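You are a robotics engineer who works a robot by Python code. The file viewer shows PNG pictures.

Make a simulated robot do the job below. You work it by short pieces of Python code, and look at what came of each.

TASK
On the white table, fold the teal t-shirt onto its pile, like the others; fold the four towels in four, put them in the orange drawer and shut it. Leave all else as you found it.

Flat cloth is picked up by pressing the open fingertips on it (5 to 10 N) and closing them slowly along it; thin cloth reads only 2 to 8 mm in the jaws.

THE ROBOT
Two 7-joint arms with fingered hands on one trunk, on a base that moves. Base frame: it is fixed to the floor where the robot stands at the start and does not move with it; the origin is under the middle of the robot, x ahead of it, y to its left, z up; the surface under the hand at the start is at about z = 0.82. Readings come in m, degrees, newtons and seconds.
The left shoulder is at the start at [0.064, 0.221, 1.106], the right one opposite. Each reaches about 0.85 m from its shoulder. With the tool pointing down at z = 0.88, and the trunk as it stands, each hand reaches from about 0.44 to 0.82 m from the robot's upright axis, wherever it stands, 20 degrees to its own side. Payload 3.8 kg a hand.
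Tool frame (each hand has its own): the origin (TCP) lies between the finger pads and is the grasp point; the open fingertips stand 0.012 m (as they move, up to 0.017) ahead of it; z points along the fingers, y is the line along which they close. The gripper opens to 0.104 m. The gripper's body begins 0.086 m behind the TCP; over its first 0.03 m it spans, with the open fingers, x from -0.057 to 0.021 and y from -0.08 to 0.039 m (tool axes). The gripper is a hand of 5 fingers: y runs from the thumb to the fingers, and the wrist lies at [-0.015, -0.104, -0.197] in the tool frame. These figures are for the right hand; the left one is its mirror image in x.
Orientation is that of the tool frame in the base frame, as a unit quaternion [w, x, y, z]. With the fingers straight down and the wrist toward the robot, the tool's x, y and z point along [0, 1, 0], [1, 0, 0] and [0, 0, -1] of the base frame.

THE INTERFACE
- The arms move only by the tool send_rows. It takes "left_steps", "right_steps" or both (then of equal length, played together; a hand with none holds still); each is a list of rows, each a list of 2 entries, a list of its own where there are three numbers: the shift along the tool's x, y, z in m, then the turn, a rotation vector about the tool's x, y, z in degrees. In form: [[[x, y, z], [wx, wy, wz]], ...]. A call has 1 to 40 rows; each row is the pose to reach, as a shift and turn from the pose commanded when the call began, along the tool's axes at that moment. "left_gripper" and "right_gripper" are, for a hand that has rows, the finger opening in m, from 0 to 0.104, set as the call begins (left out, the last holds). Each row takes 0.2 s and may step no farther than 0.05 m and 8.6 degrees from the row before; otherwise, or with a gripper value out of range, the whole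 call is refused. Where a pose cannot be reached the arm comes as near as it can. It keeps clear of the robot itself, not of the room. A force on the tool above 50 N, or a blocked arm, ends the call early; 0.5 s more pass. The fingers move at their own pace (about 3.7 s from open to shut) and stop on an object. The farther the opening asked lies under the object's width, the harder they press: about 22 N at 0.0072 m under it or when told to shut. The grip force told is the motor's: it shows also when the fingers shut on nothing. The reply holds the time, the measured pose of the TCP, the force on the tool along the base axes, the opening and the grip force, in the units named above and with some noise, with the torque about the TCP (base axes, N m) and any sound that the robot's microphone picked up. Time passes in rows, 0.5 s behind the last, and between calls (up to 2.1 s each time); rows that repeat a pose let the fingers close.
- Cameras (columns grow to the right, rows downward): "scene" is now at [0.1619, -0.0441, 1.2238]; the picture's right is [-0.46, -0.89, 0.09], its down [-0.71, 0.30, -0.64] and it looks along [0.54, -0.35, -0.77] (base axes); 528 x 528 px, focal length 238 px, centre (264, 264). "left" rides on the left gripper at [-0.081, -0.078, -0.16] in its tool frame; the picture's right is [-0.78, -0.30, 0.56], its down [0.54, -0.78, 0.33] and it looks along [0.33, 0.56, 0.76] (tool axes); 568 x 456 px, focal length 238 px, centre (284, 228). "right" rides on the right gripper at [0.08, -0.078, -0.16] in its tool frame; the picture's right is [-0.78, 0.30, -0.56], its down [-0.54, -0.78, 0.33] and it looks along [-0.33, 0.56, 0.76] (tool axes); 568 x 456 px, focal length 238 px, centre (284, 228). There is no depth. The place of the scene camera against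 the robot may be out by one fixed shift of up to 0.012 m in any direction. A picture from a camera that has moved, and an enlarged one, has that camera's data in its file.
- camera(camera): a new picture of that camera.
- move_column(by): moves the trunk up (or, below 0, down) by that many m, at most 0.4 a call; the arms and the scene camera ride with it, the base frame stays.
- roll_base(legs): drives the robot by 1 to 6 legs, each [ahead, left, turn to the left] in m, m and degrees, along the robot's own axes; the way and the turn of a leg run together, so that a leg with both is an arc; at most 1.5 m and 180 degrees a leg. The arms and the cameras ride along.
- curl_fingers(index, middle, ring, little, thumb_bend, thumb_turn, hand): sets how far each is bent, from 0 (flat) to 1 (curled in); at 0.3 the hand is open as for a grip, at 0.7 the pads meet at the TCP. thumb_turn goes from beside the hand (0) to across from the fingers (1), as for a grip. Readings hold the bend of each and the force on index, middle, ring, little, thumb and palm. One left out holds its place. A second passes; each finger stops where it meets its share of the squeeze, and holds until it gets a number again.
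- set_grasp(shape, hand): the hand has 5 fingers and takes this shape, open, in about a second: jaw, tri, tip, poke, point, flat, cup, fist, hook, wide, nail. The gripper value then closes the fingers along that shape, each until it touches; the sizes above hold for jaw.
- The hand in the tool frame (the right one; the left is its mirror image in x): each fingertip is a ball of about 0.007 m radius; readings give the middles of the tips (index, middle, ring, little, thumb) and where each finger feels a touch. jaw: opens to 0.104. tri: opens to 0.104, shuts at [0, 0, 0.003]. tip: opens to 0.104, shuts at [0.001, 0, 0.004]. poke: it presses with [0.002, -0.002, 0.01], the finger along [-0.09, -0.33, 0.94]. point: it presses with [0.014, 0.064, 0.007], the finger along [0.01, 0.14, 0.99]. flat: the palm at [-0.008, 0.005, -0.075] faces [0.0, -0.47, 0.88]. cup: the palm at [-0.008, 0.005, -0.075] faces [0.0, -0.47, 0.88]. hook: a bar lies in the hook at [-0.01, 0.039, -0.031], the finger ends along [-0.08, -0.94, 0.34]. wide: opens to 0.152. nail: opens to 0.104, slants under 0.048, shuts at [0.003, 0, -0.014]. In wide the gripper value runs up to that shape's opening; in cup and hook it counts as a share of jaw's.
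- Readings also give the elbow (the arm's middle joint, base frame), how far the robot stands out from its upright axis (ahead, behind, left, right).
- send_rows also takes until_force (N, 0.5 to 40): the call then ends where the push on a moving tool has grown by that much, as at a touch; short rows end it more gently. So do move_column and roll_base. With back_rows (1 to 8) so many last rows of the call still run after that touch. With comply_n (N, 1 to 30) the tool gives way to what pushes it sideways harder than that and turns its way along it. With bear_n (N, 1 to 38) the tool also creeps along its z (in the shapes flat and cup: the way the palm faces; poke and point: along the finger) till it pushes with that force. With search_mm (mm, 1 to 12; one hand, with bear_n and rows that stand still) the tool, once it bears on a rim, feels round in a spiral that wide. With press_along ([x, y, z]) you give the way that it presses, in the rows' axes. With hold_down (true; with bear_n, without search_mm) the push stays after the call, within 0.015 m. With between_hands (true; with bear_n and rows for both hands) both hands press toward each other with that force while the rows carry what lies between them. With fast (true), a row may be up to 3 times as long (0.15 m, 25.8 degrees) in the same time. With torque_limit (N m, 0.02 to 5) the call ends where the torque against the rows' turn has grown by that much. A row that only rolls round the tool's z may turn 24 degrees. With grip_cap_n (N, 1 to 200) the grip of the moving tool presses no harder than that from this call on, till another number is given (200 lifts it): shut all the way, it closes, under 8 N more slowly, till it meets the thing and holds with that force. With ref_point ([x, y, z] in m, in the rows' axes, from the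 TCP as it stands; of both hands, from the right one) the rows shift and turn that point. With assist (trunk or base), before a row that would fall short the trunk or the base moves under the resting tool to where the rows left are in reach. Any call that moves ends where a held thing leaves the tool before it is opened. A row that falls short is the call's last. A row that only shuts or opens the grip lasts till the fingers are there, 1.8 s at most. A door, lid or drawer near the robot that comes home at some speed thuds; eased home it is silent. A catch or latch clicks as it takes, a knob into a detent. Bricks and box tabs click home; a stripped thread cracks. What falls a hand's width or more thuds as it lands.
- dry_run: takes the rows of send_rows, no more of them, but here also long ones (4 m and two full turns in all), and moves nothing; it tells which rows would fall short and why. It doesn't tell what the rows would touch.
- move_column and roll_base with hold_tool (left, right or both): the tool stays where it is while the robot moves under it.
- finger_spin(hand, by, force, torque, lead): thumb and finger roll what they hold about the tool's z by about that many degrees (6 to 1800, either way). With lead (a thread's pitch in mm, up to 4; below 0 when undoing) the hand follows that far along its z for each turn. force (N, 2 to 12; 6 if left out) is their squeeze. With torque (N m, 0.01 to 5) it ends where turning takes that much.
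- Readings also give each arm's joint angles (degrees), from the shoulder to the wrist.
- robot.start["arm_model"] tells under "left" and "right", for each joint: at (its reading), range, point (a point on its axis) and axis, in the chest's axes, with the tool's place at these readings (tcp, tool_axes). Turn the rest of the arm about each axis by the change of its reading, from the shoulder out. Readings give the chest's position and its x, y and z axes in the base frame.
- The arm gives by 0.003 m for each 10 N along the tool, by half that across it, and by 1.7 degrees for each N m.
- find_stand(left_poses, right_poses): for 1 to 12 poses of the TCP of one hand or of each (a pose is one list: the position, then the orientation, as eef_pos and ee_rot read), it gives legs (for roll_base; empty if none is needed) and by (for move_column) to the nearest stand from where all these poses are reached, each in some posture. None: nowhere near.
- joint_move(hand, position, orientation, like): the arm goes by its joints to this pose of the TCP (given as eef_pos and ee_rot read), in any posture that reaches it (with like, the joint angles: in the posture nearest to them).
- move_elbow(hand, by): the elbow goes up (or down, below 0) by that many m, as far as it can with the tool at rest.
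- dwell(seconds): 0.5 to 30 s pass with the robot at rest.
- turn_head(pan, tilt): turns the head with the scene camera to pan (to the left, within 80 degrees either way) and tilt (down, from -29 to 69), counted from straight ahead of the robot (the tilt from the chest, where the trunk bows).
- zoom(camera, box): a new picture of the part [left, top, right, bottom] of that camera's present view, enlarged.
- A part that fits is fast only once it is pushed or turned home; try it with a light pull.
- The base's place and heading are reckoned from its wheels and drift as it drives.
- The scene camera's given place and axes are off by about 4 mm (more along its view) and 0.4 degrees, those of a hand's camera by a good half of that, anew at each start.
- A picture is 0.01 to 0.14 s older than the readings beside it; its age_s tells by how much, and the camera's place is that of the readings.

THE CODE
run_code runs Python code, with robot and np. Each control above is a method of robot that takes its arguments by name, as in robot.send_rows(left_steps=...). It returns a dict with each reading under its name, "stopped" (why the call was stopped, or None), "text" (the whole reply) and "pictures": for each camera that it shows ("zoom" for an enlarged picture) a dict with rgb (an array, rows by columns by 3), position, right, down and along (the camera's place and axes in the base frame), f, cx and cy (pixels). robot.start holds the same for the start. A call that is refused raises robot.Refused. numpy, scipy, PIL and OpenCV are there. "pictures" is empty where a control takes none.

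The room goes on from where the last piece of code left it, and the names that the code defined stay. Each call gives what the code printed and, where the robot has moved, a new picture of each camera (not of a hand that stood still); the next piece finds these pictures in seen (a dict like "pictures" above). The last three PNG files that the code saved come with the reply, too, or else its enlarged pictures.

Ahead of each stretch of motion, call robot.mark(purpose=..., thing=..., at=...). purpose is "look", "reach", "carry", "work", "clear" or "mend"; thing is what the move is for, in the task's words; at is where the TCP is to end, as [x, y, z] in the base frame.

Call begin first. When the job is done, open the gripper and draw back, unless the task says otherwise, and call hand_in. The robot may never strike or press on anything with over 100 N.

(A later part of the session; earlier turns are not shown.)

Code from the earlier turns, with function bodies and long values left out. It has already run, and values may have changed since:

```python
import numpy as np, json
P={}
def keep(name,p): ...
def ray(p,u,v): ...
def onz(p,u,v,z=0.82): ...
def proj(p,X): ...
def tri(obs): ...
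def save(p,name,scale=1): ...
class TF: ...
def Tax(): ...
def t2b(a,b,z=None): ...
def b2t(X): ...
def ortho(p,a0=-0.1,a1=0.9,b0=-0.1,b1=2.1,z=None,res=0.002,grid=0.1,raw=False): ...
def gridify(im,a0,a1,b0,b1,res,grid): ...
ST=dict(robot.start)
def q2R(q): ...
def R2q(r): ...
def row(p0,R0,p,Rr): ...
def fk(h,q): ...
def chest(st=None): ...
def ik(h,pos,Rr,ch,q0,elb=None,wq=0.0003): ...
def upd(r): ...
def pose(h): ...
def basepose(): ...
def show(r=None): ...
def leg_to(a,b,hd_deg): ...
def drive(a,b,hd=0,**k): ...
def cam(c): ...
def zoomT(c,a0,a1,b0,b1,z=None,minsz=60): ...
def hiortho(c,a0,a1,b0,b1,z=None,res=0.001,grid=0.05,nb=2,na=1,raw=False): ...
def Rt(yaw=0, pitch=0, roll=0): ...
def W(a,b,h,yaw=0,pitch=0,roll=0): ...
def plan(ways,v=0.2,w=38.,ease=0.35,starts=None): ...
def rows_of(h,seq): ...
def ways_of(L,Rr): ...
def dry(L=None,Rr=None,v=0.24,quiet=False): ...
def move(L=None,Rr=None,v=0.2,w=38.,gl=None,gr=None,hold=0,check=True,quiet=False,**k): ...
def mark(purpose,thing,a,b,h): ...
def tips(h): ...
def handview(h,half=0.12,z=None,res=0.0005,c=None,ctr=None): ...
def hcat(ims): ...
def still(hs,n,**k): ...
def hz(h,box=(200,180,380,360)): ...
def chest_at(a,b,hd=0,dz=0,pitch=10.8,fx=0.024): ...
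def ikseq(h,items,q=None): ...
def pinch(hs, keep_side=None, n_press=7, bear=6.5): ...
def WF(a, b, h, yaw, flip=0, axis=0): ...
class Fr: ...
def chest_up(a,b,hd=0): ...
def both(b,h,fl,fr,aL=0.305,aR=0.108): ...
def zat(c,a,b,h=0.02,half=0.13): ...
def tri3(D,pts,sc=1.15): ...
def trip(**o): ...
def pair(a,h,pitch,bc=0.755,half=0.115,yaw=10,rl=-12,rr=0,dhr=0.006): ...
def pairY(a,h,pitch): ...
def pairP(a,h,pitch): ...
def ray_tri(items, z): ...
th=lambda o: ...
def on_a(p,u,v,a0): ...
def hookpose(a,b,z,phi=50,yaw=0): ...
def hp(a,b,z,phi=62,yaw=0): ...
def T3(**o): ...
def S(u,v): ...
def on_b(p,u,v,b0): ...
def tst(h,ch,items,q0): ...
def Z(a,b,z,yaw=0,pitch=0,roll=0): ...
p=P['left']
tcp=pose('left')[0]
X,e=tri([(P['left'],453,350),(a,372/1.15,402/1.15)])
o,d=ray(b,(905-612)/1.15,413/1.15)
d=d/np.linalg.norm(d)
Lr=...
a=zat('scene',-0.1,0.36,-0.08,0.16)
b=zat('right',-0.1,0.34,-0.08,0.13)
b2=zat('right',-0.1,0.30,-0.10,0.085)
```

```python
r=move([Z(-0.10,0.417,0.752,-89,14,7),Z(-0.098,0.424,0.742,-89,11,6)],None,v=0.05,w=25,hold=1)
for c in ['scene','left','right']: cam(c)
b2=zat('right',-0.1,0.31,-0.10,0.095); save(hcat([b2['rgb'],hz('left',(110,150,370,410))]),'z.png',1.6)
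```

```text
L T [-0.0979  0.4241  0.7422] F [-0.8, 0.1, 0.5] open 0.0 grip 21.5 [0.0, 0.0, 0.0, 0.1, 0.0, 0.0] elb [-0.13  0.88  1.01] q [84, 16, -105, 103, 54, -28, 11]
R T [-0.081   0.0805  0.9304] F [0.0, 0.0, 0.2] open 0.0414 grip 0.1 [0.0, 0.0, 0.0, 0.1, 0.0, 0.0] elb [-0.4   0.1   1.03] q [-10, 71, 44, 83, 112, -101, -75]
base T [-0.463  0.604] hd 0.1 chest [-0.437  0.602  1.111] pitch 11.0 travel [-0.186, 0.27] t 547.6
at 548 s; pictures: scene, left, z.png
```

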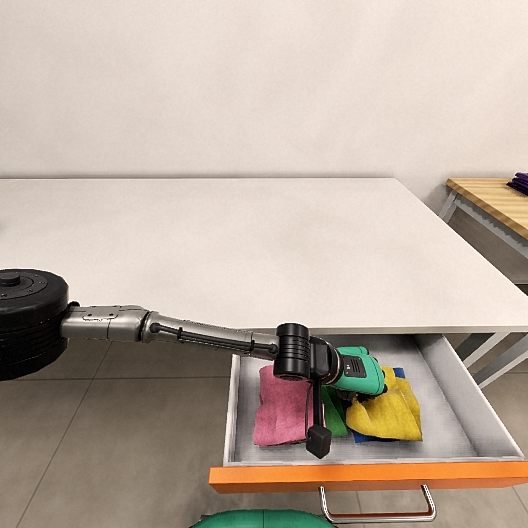

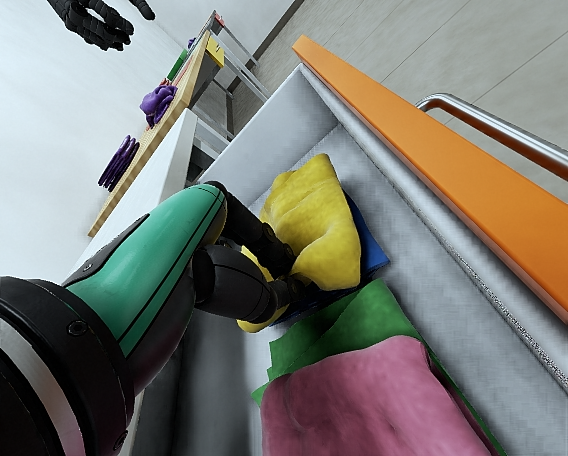

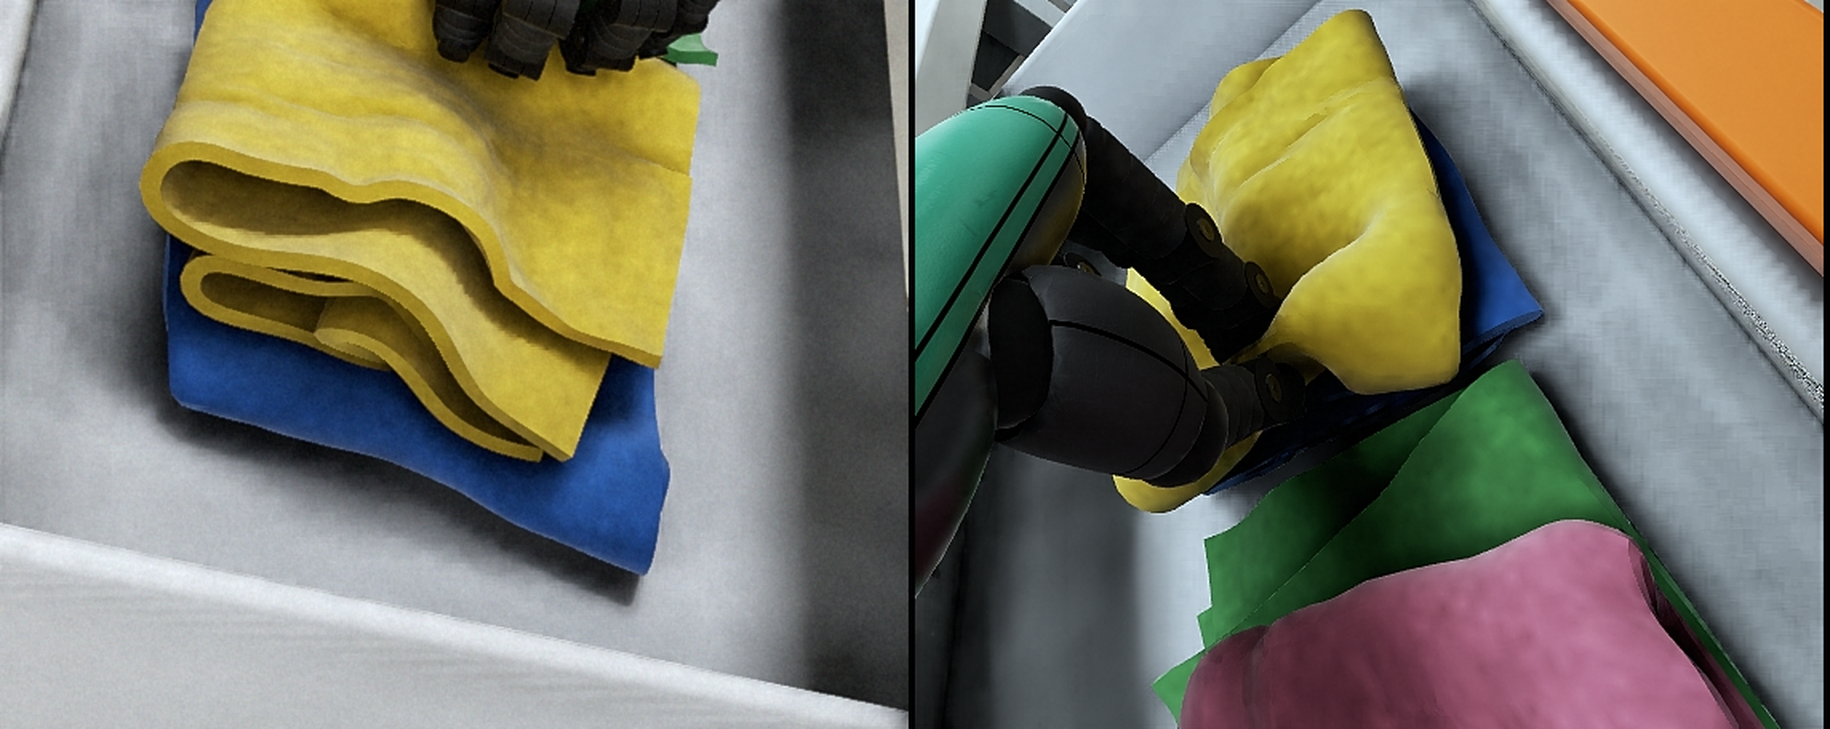

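```python
z1=robot.zoom(camera='left',box=[120,280,320,456])['pictures']['zoom']
g=lambda im: (255*(im/255.)**0.5).astype(np.uint8)
i2=hiortho('left',-0.22,0.25,0.18,0.68,z=0.68,res=0.001,grid=0.05,nb=1)
i1=hiortho('scene',-0.22,0.25,0.18,0.68,z=0.68,res=0.001,grid=0.05,nb=1)
save(hcat([g(z1['rgb']),g(i2),g(i1)]),'z.png',1.2)
```

```text
at 548 s; pictures: z.png
```

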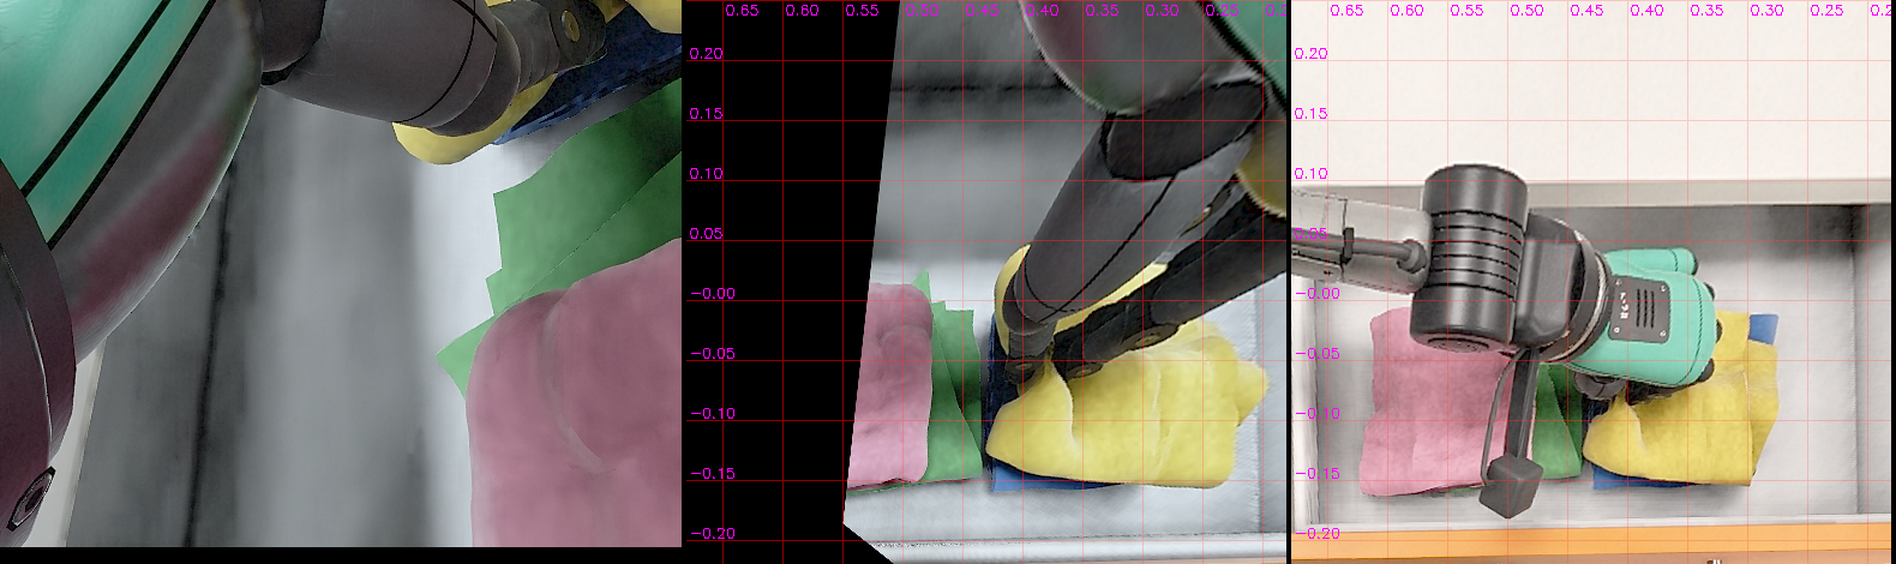

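```python
Lw=[Z(-0.10,0.405,0.77,-89,18,8),Z(-0.098,0.378,0.805,-89,24,10),Z(-0.097,0.36,0.85,-89,28,11),Z(-0.097,0.38,0.90,-89,28,11),Z(-0.097,0.52,0.925,-89,28,11),Z(-0.097,0.62,0.925,-89,28,11)]
R0=(pose('right')[0],pose('right')[1])
Rw=[R0,R0,R0,Z(-0.085,0.10,0.925,69,5,-1),Z(-0.12,0.24,0.89,82,3,-5),Z(-0.14,0.33,0.82,89,2,-7)]
Rp=[Z(-0.148,0.353,0.745,89,2,-7),Z(-0.148,0.353,0.70,89,2,-7),Z(-0.09,0.353,0.70,89,2,-18),Z(-0.036,0.353,0.70,89,2,-28),Z(-0.06,0.353,0.745,89,2,-24),Z(-0.10,0.30,0.86,85,4,-10)]
print(dry(Lw+[Lw[-1]]*len(Rp),Rw+Rp))
# clearance of the right camera and hand body
for ps in Rp:
    print([b2t(ps[0]+ps[1].apply(v)).round(3).tolist() for v in ([0.08,-0.078,-0.16],[0.024,0,-0.08],[-0.058,0.0,-0.07],[-0.058,-0.03,-0.11],[0,-0.075,-0.08])])
```

```text
DRY 21 every row is in reach
True
[[-0.248, 0.272, 0.891], [-0.182, 0.351, 0.821], [-0.099, 0.349, 0.822], [-0.104, 0.318, 0.86], [-0.159, 0.275, 0.822]]
[[-0.248, 0.272, 0.846], [-0.182, 0.351, 0.776], [-0.099, 0.349, 0.777], [-0.104, 0.318, 0.815], [-0.159, 0.275, 0.777]]
[[-0.217, 0.273, 0.825], [-0.138, 0.351, 0.769], [-0.057, 0.349, 0.784], [-0.069, 0.318, 0.821], [-0.116, 0.276, 0.773]]
[[-0.183, 0.274, 0.801], [-0.095, 0.352, 0.759], [-0.018, 0.35, 0.789], [-0.037, 0.319, 0.823], [-0.075, 0.276, 0.768]]
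[[-0.2, 0.274, 0.856], [-0.114, 0.352, 0.808], [-0.036, 0.35, 0.832], [-0.052, 0.319, 0.868], [-0.094, 0.276, 0.815]]
[[-0.214, 0.222, 0.998], [-0.138, 0.298, 0.934], [-0.056, 0.291, 0.939], [-0.065, 0.259, 0.976], [-0.121, 0.221, 0.933]]
at 548 s; pictures: scene
```

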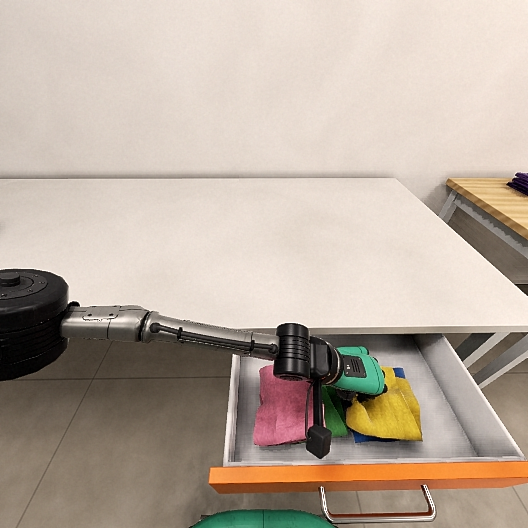

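```python
mark('mend','yellow and blue towels',-0.148,0.353,-0.075)
r=move(Lw[:3],None,v=0.08,w=25,quiet=True)
r=move(Lw[3:]+[Lw[-1]],Rw[3:]+[Rp[0]],v=0.15,gr=0.07)
print(tips('right').round(4))
save(hcat([handview('right',0.12,z=0.70),hiortho('scene',-0.24,0.04,0.2,0.5,z=0.70,res=0.0006,grid=0.02,nb=1),P['right']['rgb']]),'h.png',1.15)
```

```text
L T [-0.0968  0.6208  0.9251] F [-0.7, 0.5, 0.1] open 0.0 grip 21.4 [0.0, 0.0, 0.0, 0.0, 0.1, 0.0] elb [-0.28  1.09  1.09] q [94, 72, -94, 138, 114, -23, -47]
R T [-0.1476  0.3534  0.7447] F [0.2, 0.1, 0.1] open 0.0707 grip 0.1 [0.0, 0.1, 0.0, 0.0, 0.0, 0.0] elb [-0.48  0.15  0.94] q [-24, 50, 17, 129, 85, -74, -75]
base T [-0.463  0.604] hd 0.1 chest [-0.437  0.602  1.112] pitch 10.9 travel [-0.186, 0.27] t 554.5
[[-0.1525  0.3962  0.7415]
 [-0.1356  0.3954  0.744 ]
 [-0.1186  0.3962  0.7493]
 [-0.1072  0.394   0.7634]
 [-0.1484  0.3109  0.7404]]
at 556 s; pictures: scene, right, left, h.png
```

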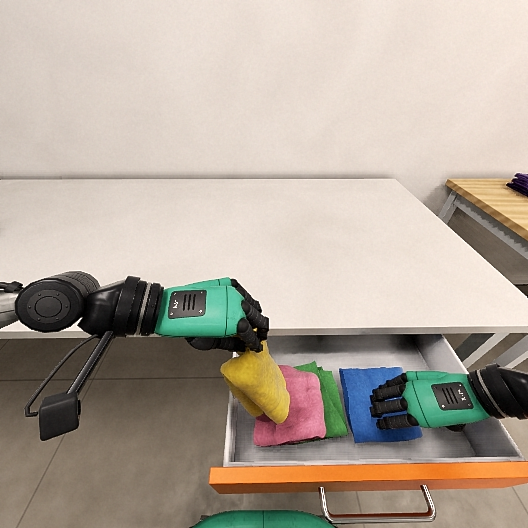

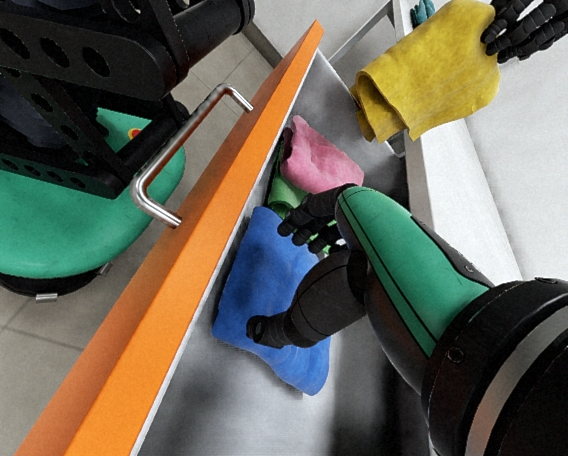

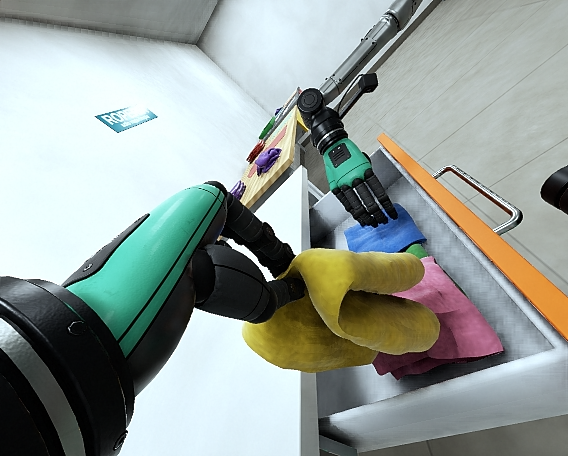

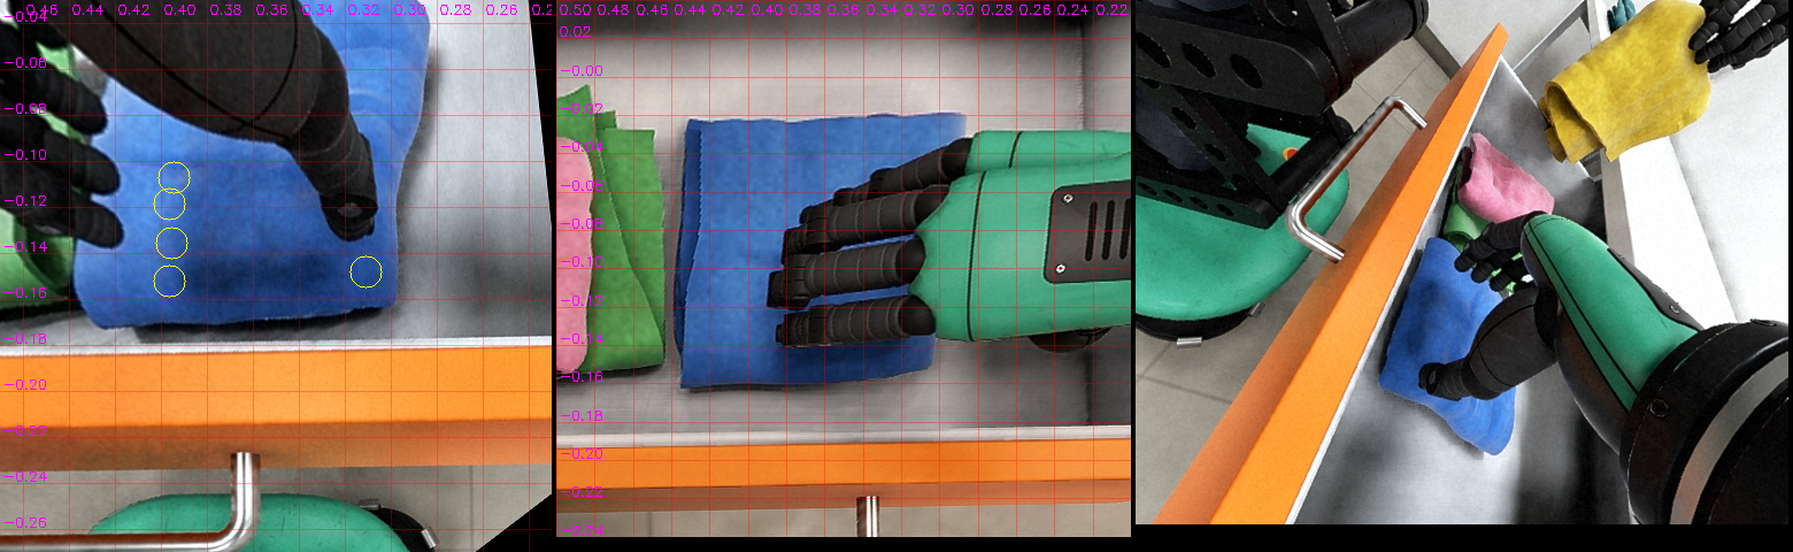

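```python
mark('mend','blue towel',-0.04,0.35,-0.12)
r=move(None,[Z(-0.149,0.364,0.713,89,1.5,-7)],v=0.06,quiet=True); print(ST['right_force'])
r=still(['right'],5,bear_n=3.5); show(r)
zc=b2t(pose('right')[0])[2]
print(tips('right').round(4))
```

```text
[-0.1, -0.1, 0.2]
L T [-0.0969  0.6207  0.9252] F [-0.7, 0.4, 0.1] open 0.0 grip 21.9 [0.1, 0.0, 0.1, 0.0, 0.0, 0.0] elb [-0.28  1.09  1.09] q [94, 72, -94, 138, 114, -22, -47]
R T [-0.1477  0.3638  0.708 ] F [-0.3, 0.1, 1.0] open 0.0707 grip 0.0 [0.0, 0.1, 0.0, 0.0, 0.0, 0.1] elb [-0.47  0.16  0.93] q [-22, 49, 10, 126, 81, -70, -77]
base T [-0.463  0.604] hd 0.1 chest [-0.437  0.602  1.112] pitch 10.9 travel [-0.186, 0.27] t 559.1
[[-0.1529  0.4066  0.7043]
 [-0.136   0.406   0.707 ]
 [-0.1191  0.407   0.7124]
 [-0.1079  0.4051  0.7267]
 [-0.1481  0.3213  0.7041]]
at 559 s; pictures: scene, right
```

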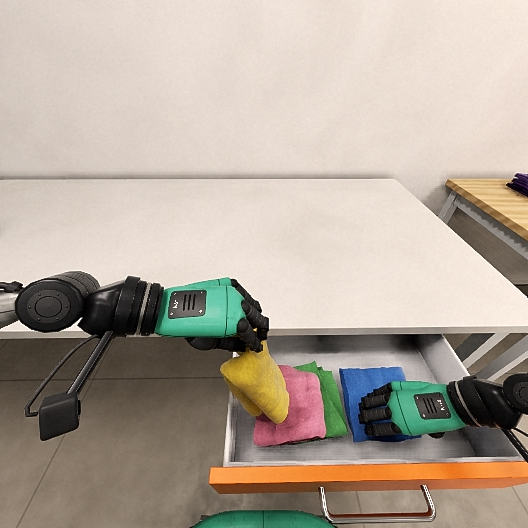

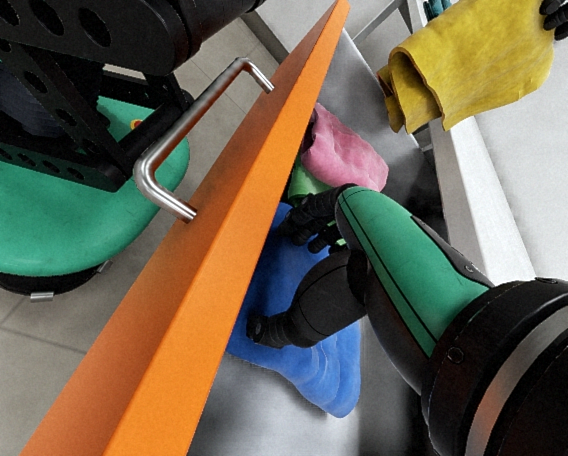

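```python
cam('right')
z1=robot.zoom(camera='right',box=[410,110,540,300])['pictures']['zoom']; save(z1,'z.png',1.5)
print(z1['rgb'].shape)
im=P['right']['rgb'].astype(float).mean(2)
for v in (160,200,240,270):
    row_=im[v,420:540]; d=np.diff(row_); print(v,[(int(420+i),int(d[i])) for i in np.argsort(-np.abs(d))[:5]])
```

```text
(456, 568, 3)
160 [(434, 74), (456, 37), (490, -31), (457, 31), (458, 28)]
200 [(440, 45), (506, -44), (442, 41), (441, 41), (467, 40)]
240 [(431, -63), (434, 47), (443, -45), (435, 41), (432, -41)]
270 [(477, 62), (467, 60), (471, -56), (454, -55), (455, -47)]
at 559 s; pictures: z.png
```

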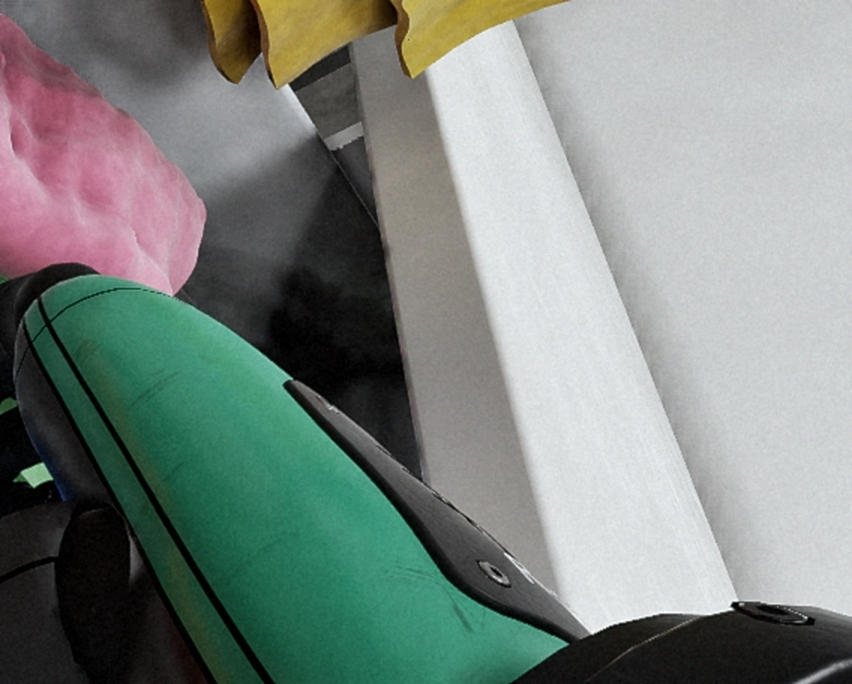

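```python
p0,R0_=pose('right'); down=R0_.inv().apply([0,0,-1.0])
pl=plan({'right':[Z(-0.095,0.358,zc-0.001,89,1,-17),Z(-0.04,0.352,zc-0.001,89,0.5,-26)]},0.05,20)['right']
seq=[(p0,R0_)]*3+pl
r=upd(robot.send_rows(right_steps=rows_of('right',seq),bear_n=3.5,press_along=[float(x) for x in down])); show(r)
print(tips('right').round(4))
save(hiortho('scene',-0.24,0.10,0.2,0.55,z=0.70,res=0.0006,grid=0.02,nb=1),'h.png',1.3)
```

```text
L T [-0.0968  0.6208  0.9252] F [-0.7, 0.5, 0.1] open 0.0 grip 21.9 [0.0, 0.0, 0.1, 0.0, 0.1, 0.0] elb [-0.28  1.09  1.09] q [94, 72, -94, 138, 114, -22, -47]
R T [-0.0399  0.3519  0.706 ] F [-0.5, 0.6, 1.1] open 0.071 grip 0.0 [0.1, 0.0, 0.0, 0.1, 0.0, 0.1] elb [-0.43  0.17  0.9 ] q [-8, 46, 2, 116, 77, -60, -90]
base T [-0.463  0.604] hd 0.1 chest [-0.437  0.602  1.112] pitch 10.9 travel [-0.186, 0.27] t 562.7
[[-0.0431  0.3947  0.7002]
 [-0.0279  0.394   0.708 ]
 [-0.0135  0.3949  0.7185]
 [-0.0073  0.3932  0.7355]
 [-0.0397  0.3094  0.7029]]
at 563 s; pictures: scene, right, h.png
```

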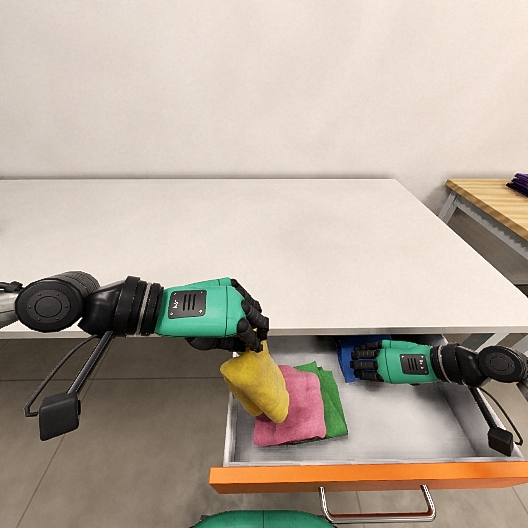

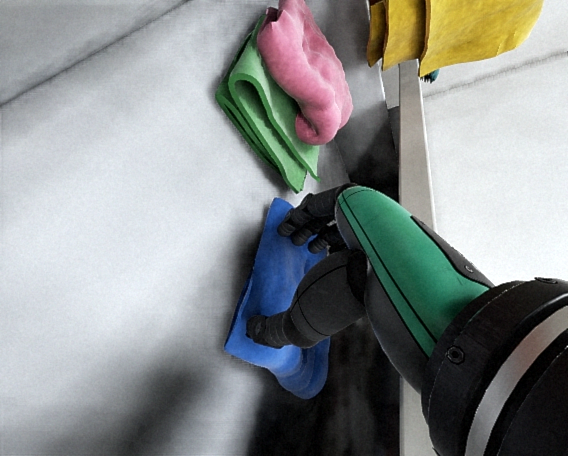

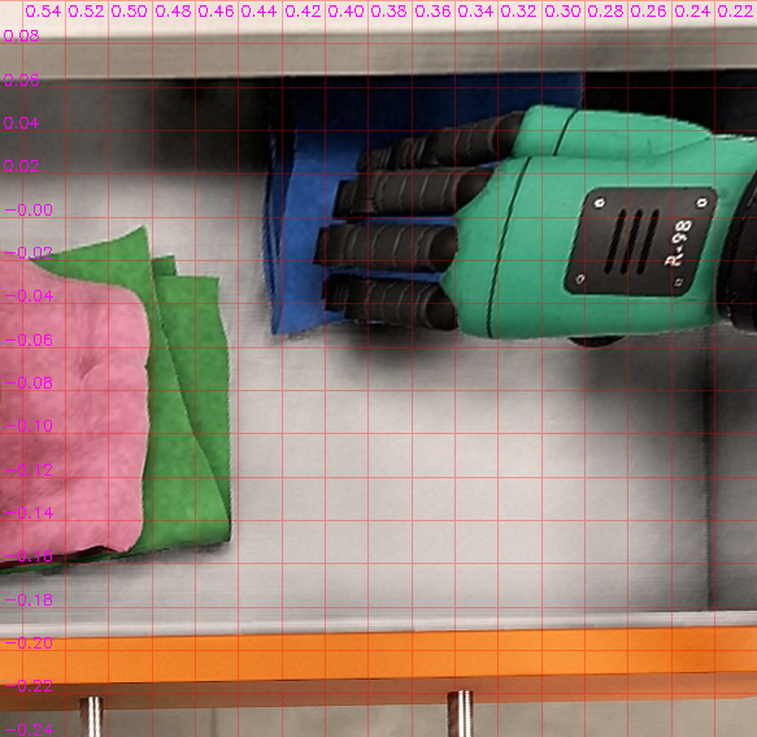

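```python
Rw=[Z(-0.05,0.352,0.728,89,1,-24),Z(-0.082,0.352,0.726,89,1,-17),Z(-0.084,0.352,0.702,89,1,-17),Z(-0.04,0.352,0.701,89,0,-26)]
r=move(None,Rw,v=0.06,w=25,quiet=True); print(ST['right_force'],tips('right').round(3))
mark('clear','blue towel',-0.08,0.08,0.11)
Rw=[Z(-0.062,0.352,0.71,89,1,-22),Z(-0.09,0.335,0.80,88,3,-14),Z(-0.09,0.24,0.89,80,5,-5),Z(-0.08,0.08,0.93,66,5,0)]
r=move(None,Rw,v=0.16,gr=0.04)
for c in ['scene','left','right']: cam(c)
save(hcat([hiortho('scene',-0.24,0.10,0.2,0.55,z=0.70,res=0.0006,grid=0.02,nb=1),zat('right',-0.03,0.36,-0.12,0.15)['rgb']]),'h.png',1.3)
```

```text
[-0.5, 0.3, 0.3] [[-0.043  0.394  0.695]
 [-0.028  0.394  0.703]
 [-0.013  0.395  0.713]
 [-0.006  0.394  0.73 ]
 [-0.04   0.309  0.699]]
L T [-0.0967  0.6208  0.9255] F [-0.7, 0.3, -0.3] open 0.0 grip 22.6 [0.0, 0.1, 0.0, 0.1, 0.0, 0.0] elb [-0.28  1.09  1.09] q [94, 72, -94, 138, 113, -23, -47]
R T [-0.082   0.0803  0.9315] F [-0.3, 0.1, 0.1] open 0.04 grip 0.1 [0.0, 0.0, 0.0, 0.0, 0.1, 0.0] elb [-0.4   0.1   1.02] q [-7, 70, 43, 84, 110, -102, -74]
base T [-0.463  0.604] hd 0.1 chest [-0.436  0.602  1.11 ] pitch 11.1 travel [-0.186, 0.27] t 569.2
at 569 s; pictures: scene, right, h.png
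```

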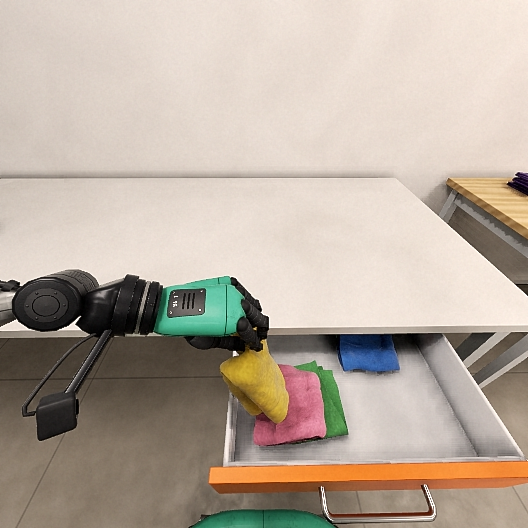

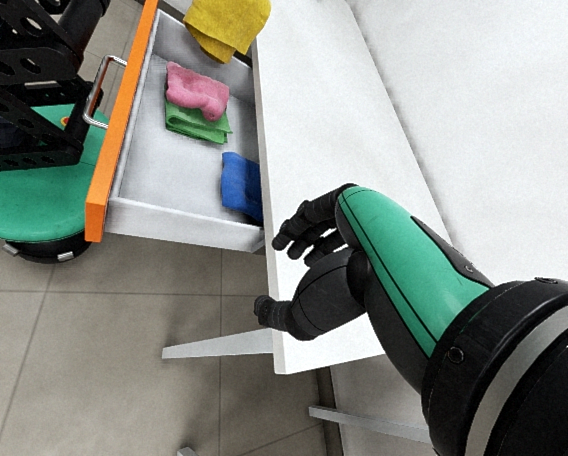

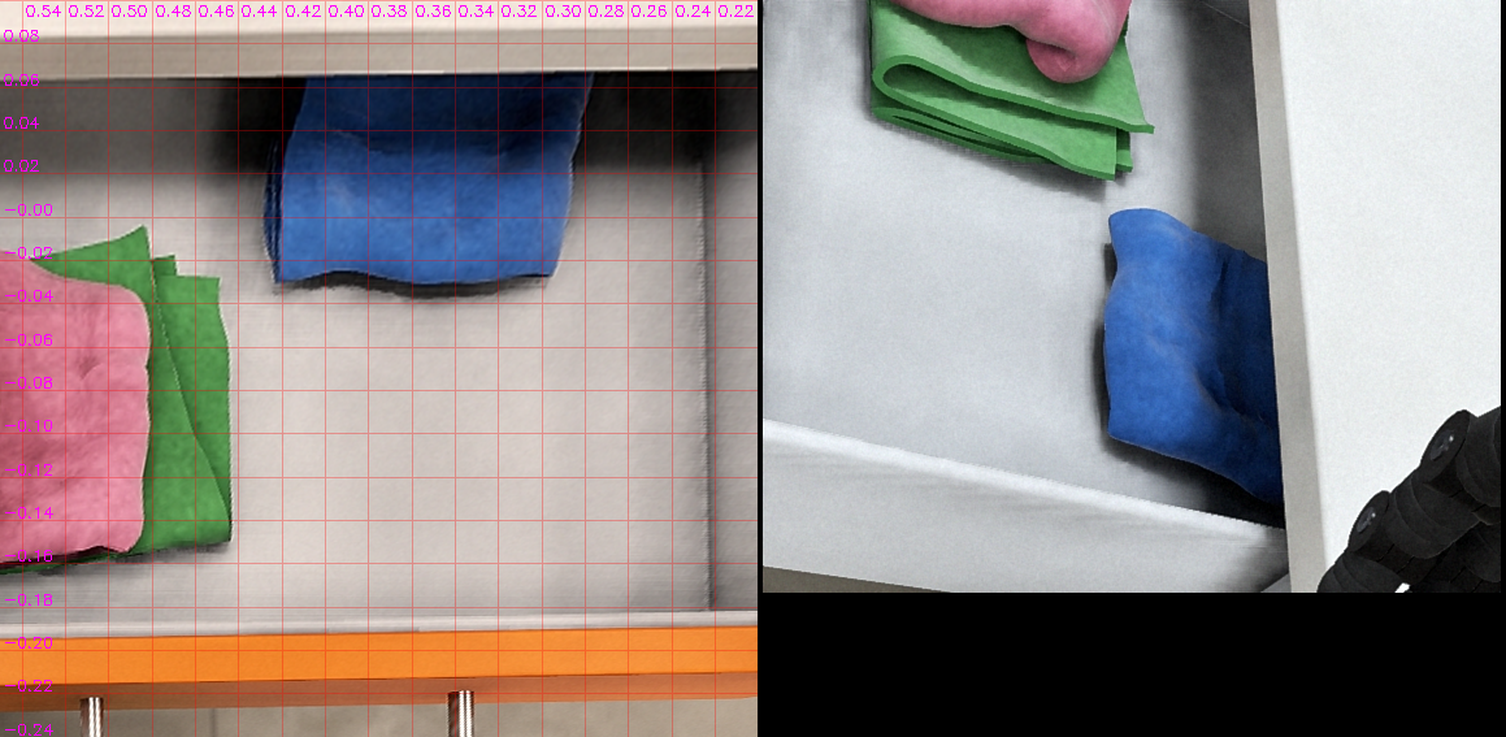

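```python
mark('carry','yellow towel',-0.12,0.397,-0.108)
Lgo=[Z(-0.105,0.42,0.92,-89,32,12),Z(-0.11,0.30,0.895,-89,35,13),Z(-0.11,0.272,0.855,-89,35,13)]
Lr=[Z(-0.11,0.274,0.821,-89,35,13),Z(-0.114,0.312,0.802,-89,34,12),Z(-0.119,0.347,0.78,-89,28,10),Z(-0.121,0.374,0.752,-89,20,8)]
Le=[Z(-0.121,0.39,0.726,-89,13,6),Z(-0.121,0.398,0.713,-89,10,5)]
print(dry(Lgo+Lr+Le,None))
r=move(Lgo,None,v=0.16,w=25,quiet=True,hold=1)
r=move(Lr,None,v=0.08,w=25)
for c in ['scene','left','right']: cam(c)
b2=zat('right',-0.12,0.30,-0.11,0.11); save(hcat([b2['rgb'],hz('left',(110,150,370,410)),zat('scene',-0.12,0.34,-0.1,0.14)['rgb']]),'z.png',1.15)
```

```text
DRY 15 every row is in reach
True
L T [-0.1204  0.374   0.7518] F [-0.8, 0.0, 0.2] open 0.0 grip 22.3 [0.0, 0.0, 0.0, 0.0, 0.0, 0.0] elb [-0.14  0.86  0.97] q [75, 13, -101, 102, 36, -25, 22]
R T [-0.082   0.0808  0.9306] F [-0.3, 0.2, 0.2] open 0.04 grip 0.0 [0.0, 0.0, 0.0, 0.1, 0.0, 0.0] elb [-0.4   0.1   1.02] q [-8, 70, 43, 84, 110, -102, -74]
base T [-0.463  0.604] hd 0.1 chest [-0.436  0.602  1.111] pitch 11.0 travel [-0.186, 0.27] t 575.5
at 576 s; pictures: scene, left, z.png
```

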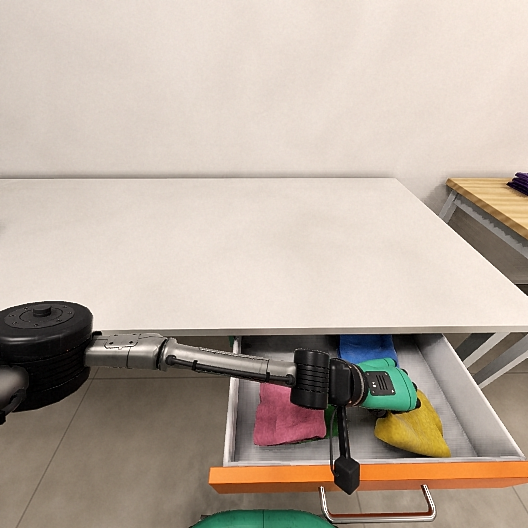

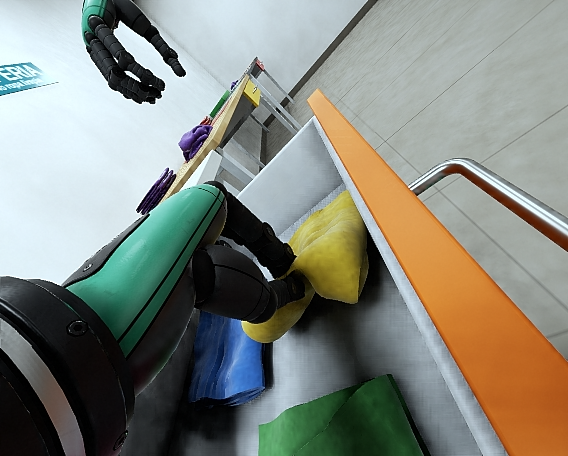

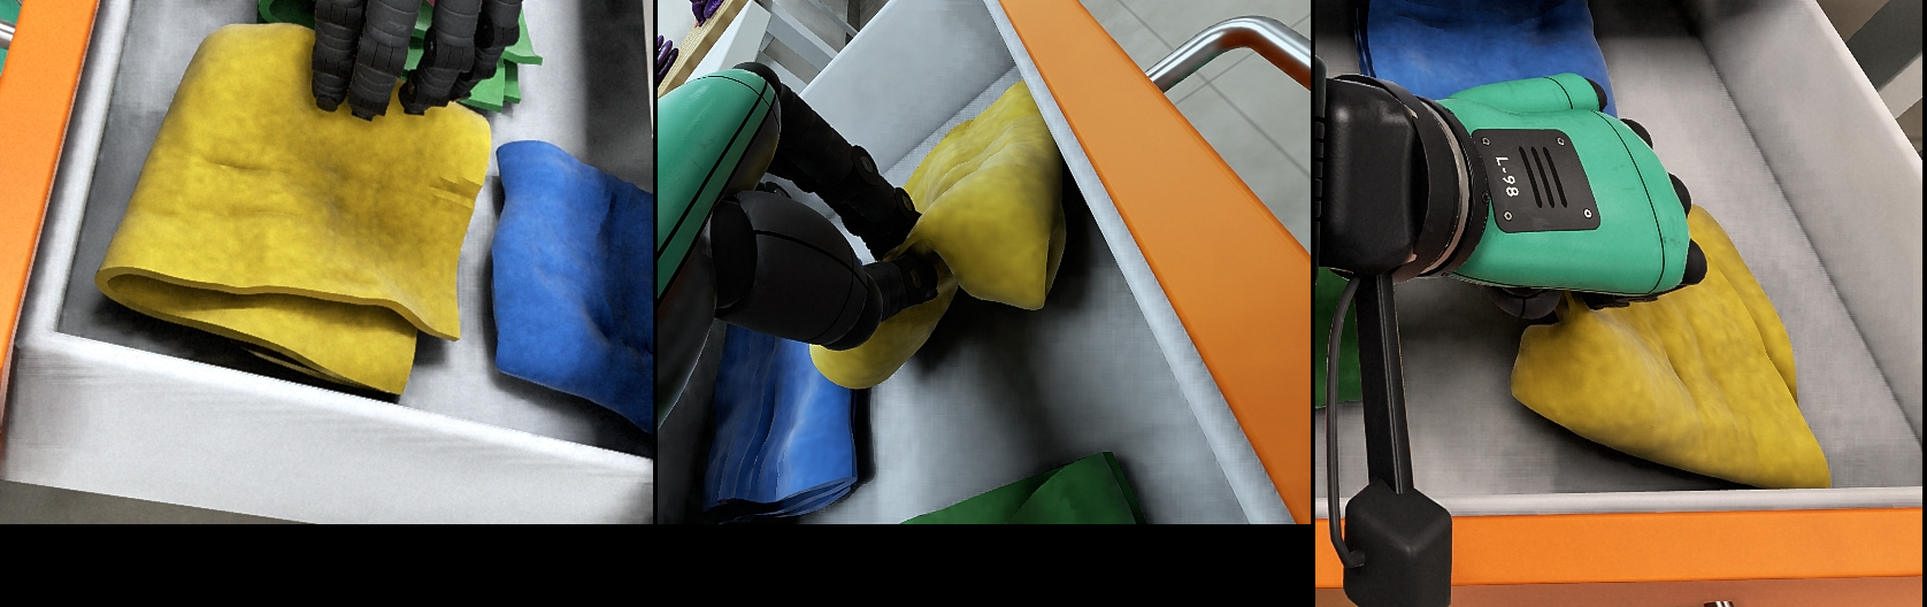

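```python
Le=[Z(-0.118,0.392,0.726,-89,13,6),Z(-0.116,0.402,0.713,-89,10,5)]
r=move(Le,None,v=0.05,w=25,hold=1)
for c in ['scene','left','right']: cam(c)
b2=zat('right',-0.12,0.31,-0.12,0.10); save(hcat([b2['rgb'],hz('left',(110,150,370,410))]),'z.png',1.6)
```

```text
L T [-0.1163  0.402   0.713 ] F [-1.1, 0.3, 1.4] open 0.0 grip 22.3 [0.1, 0.1, 0.1, 0.0, 0.0, 0.0] elb [-0.12  0.85  1.  ] q [82, 10, -108, 98, 50, -27, 17]
R T [-0.082   0.0808  0.9305] F [-0.1, 0.0, 0.2] open 0.04 grip 0.0 [0.0, 0.0, 0.0, 0.0, 0.1, 0.0] elb [-0.4   0.1   1.02] q [-8, 70, 43, 84, 110, -102, -74]
base T [-0.463  0.604] hd 0.1 chest [-0.436  0.602  1.111] pitch 11.0 travel [-0.186, 0.27] t 577.7
at 578 s; pictures: scene, left, z.png
```

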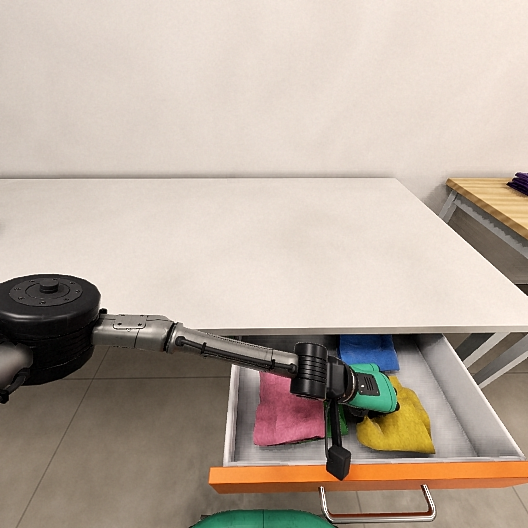

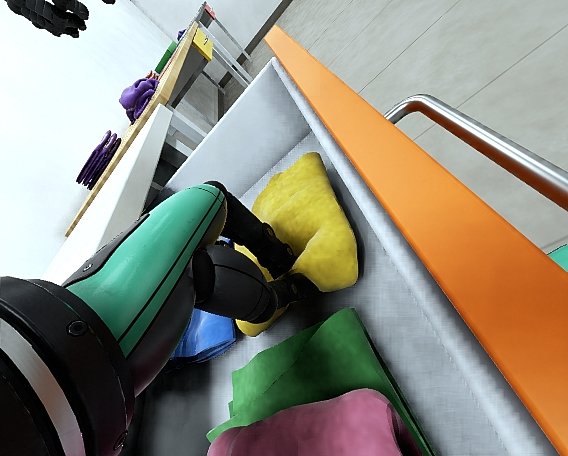

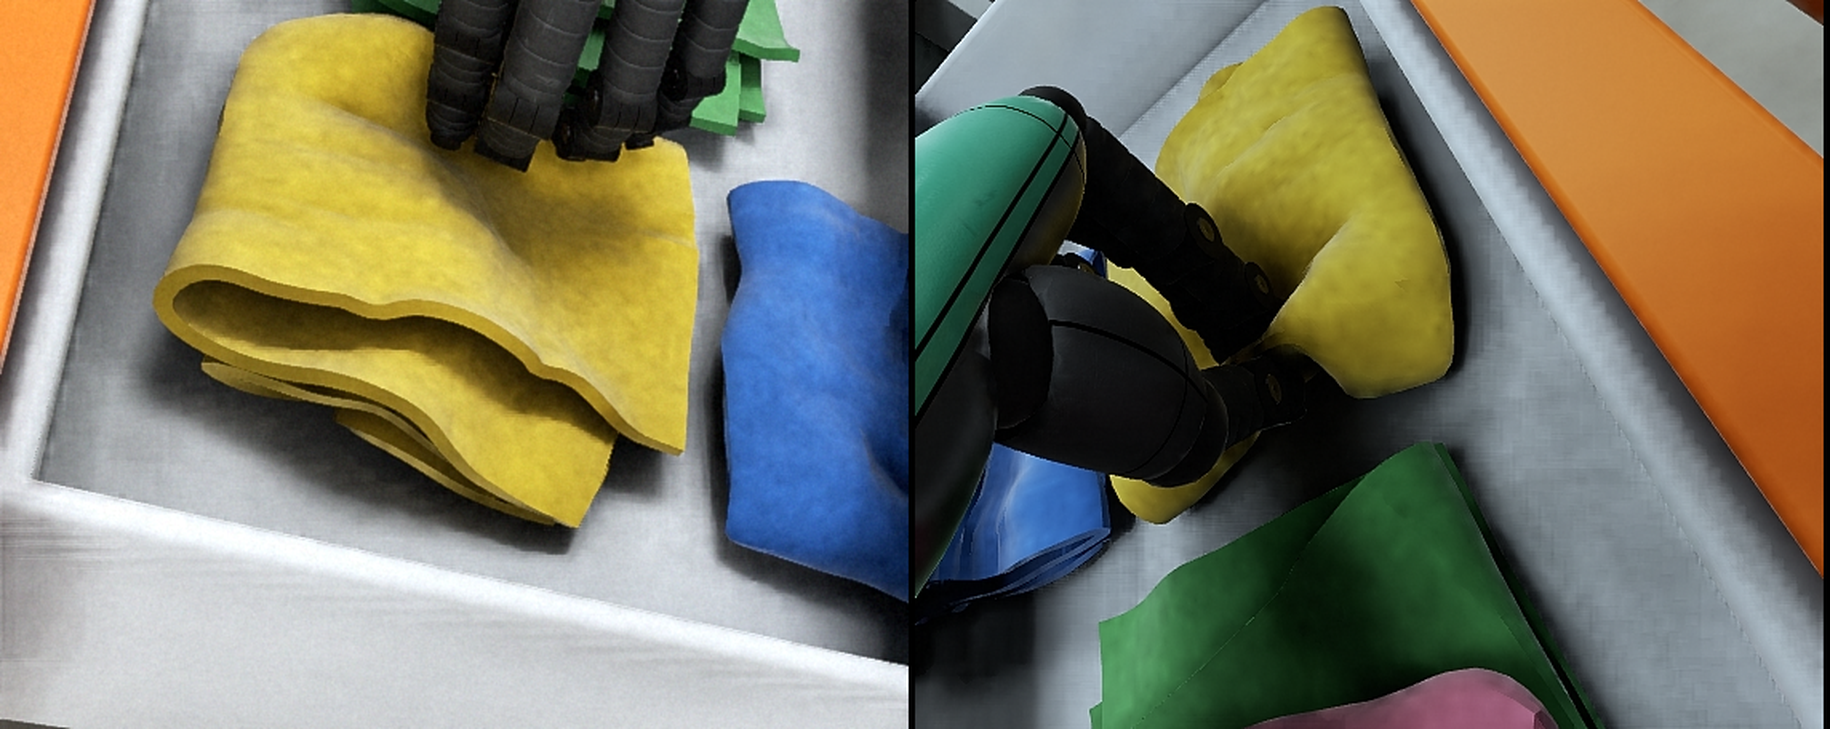

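```python
mark('clear','yellow towel',-0.11,0.55,0.1)
r=move([Z(-0.116,0.41,0.718,-89,6,5)],None,v=0.009,gl=0.04,hold=2,quiet=True); print(ST['left_force'],ST['left_opening'])
r=move([Z(-0.116,0.418,0.76,-89,5,5),Z(-0.112,0.45,0.84,-87,6,5),Z(-0.10,0.56,0.90,-80,8,4)],None,v=0.12)
for c in ['scene','left','right']: cam(c)
save(hiortho('scene',-0.24,0.10,0.18,0.68,z=0.705,res=0.0005,grid=0.05,nb=1),'o1.png',1.2)
save(hcat([zat('right',-0.11,0.34,-0.12,0.12)['rgb'],zat('left',-0.1,0.42,-0.12,0.17)['rgb']]),'z.png',1.5)
```

```text
[-0.8, 0.4, 0.1] 0.04
L T [-0.1006  0.5588  0.9012] F [-0.9, 0.4, 0.1] open 0.04 grip 0.1 [0.0, 0.2, 0.0, 0.0, 0.0, 0.0] elb [-0.17  1.01  1.12] q [106, 45, -99, 132, 77, -40, 11]
R T [-0.082   0.0808  0.9306] F [-0.2, -0.1, 0.2] open 0.04 grip 0.2 [0.1, 0.0, 0.0, 0.0, 0.0, 0.1] elb [-0.4   0.1   1.02] q [-8, 70, 43, 84, 110, -102, -74]
base T [-0.463  0.604] hd 0.1 chest [-0.437  0.602  1.112] pitch 10.9 travel [-0.186, 0.27] t 582.7
at 583 s; pictures: scene, left, o1.png, z.png
```

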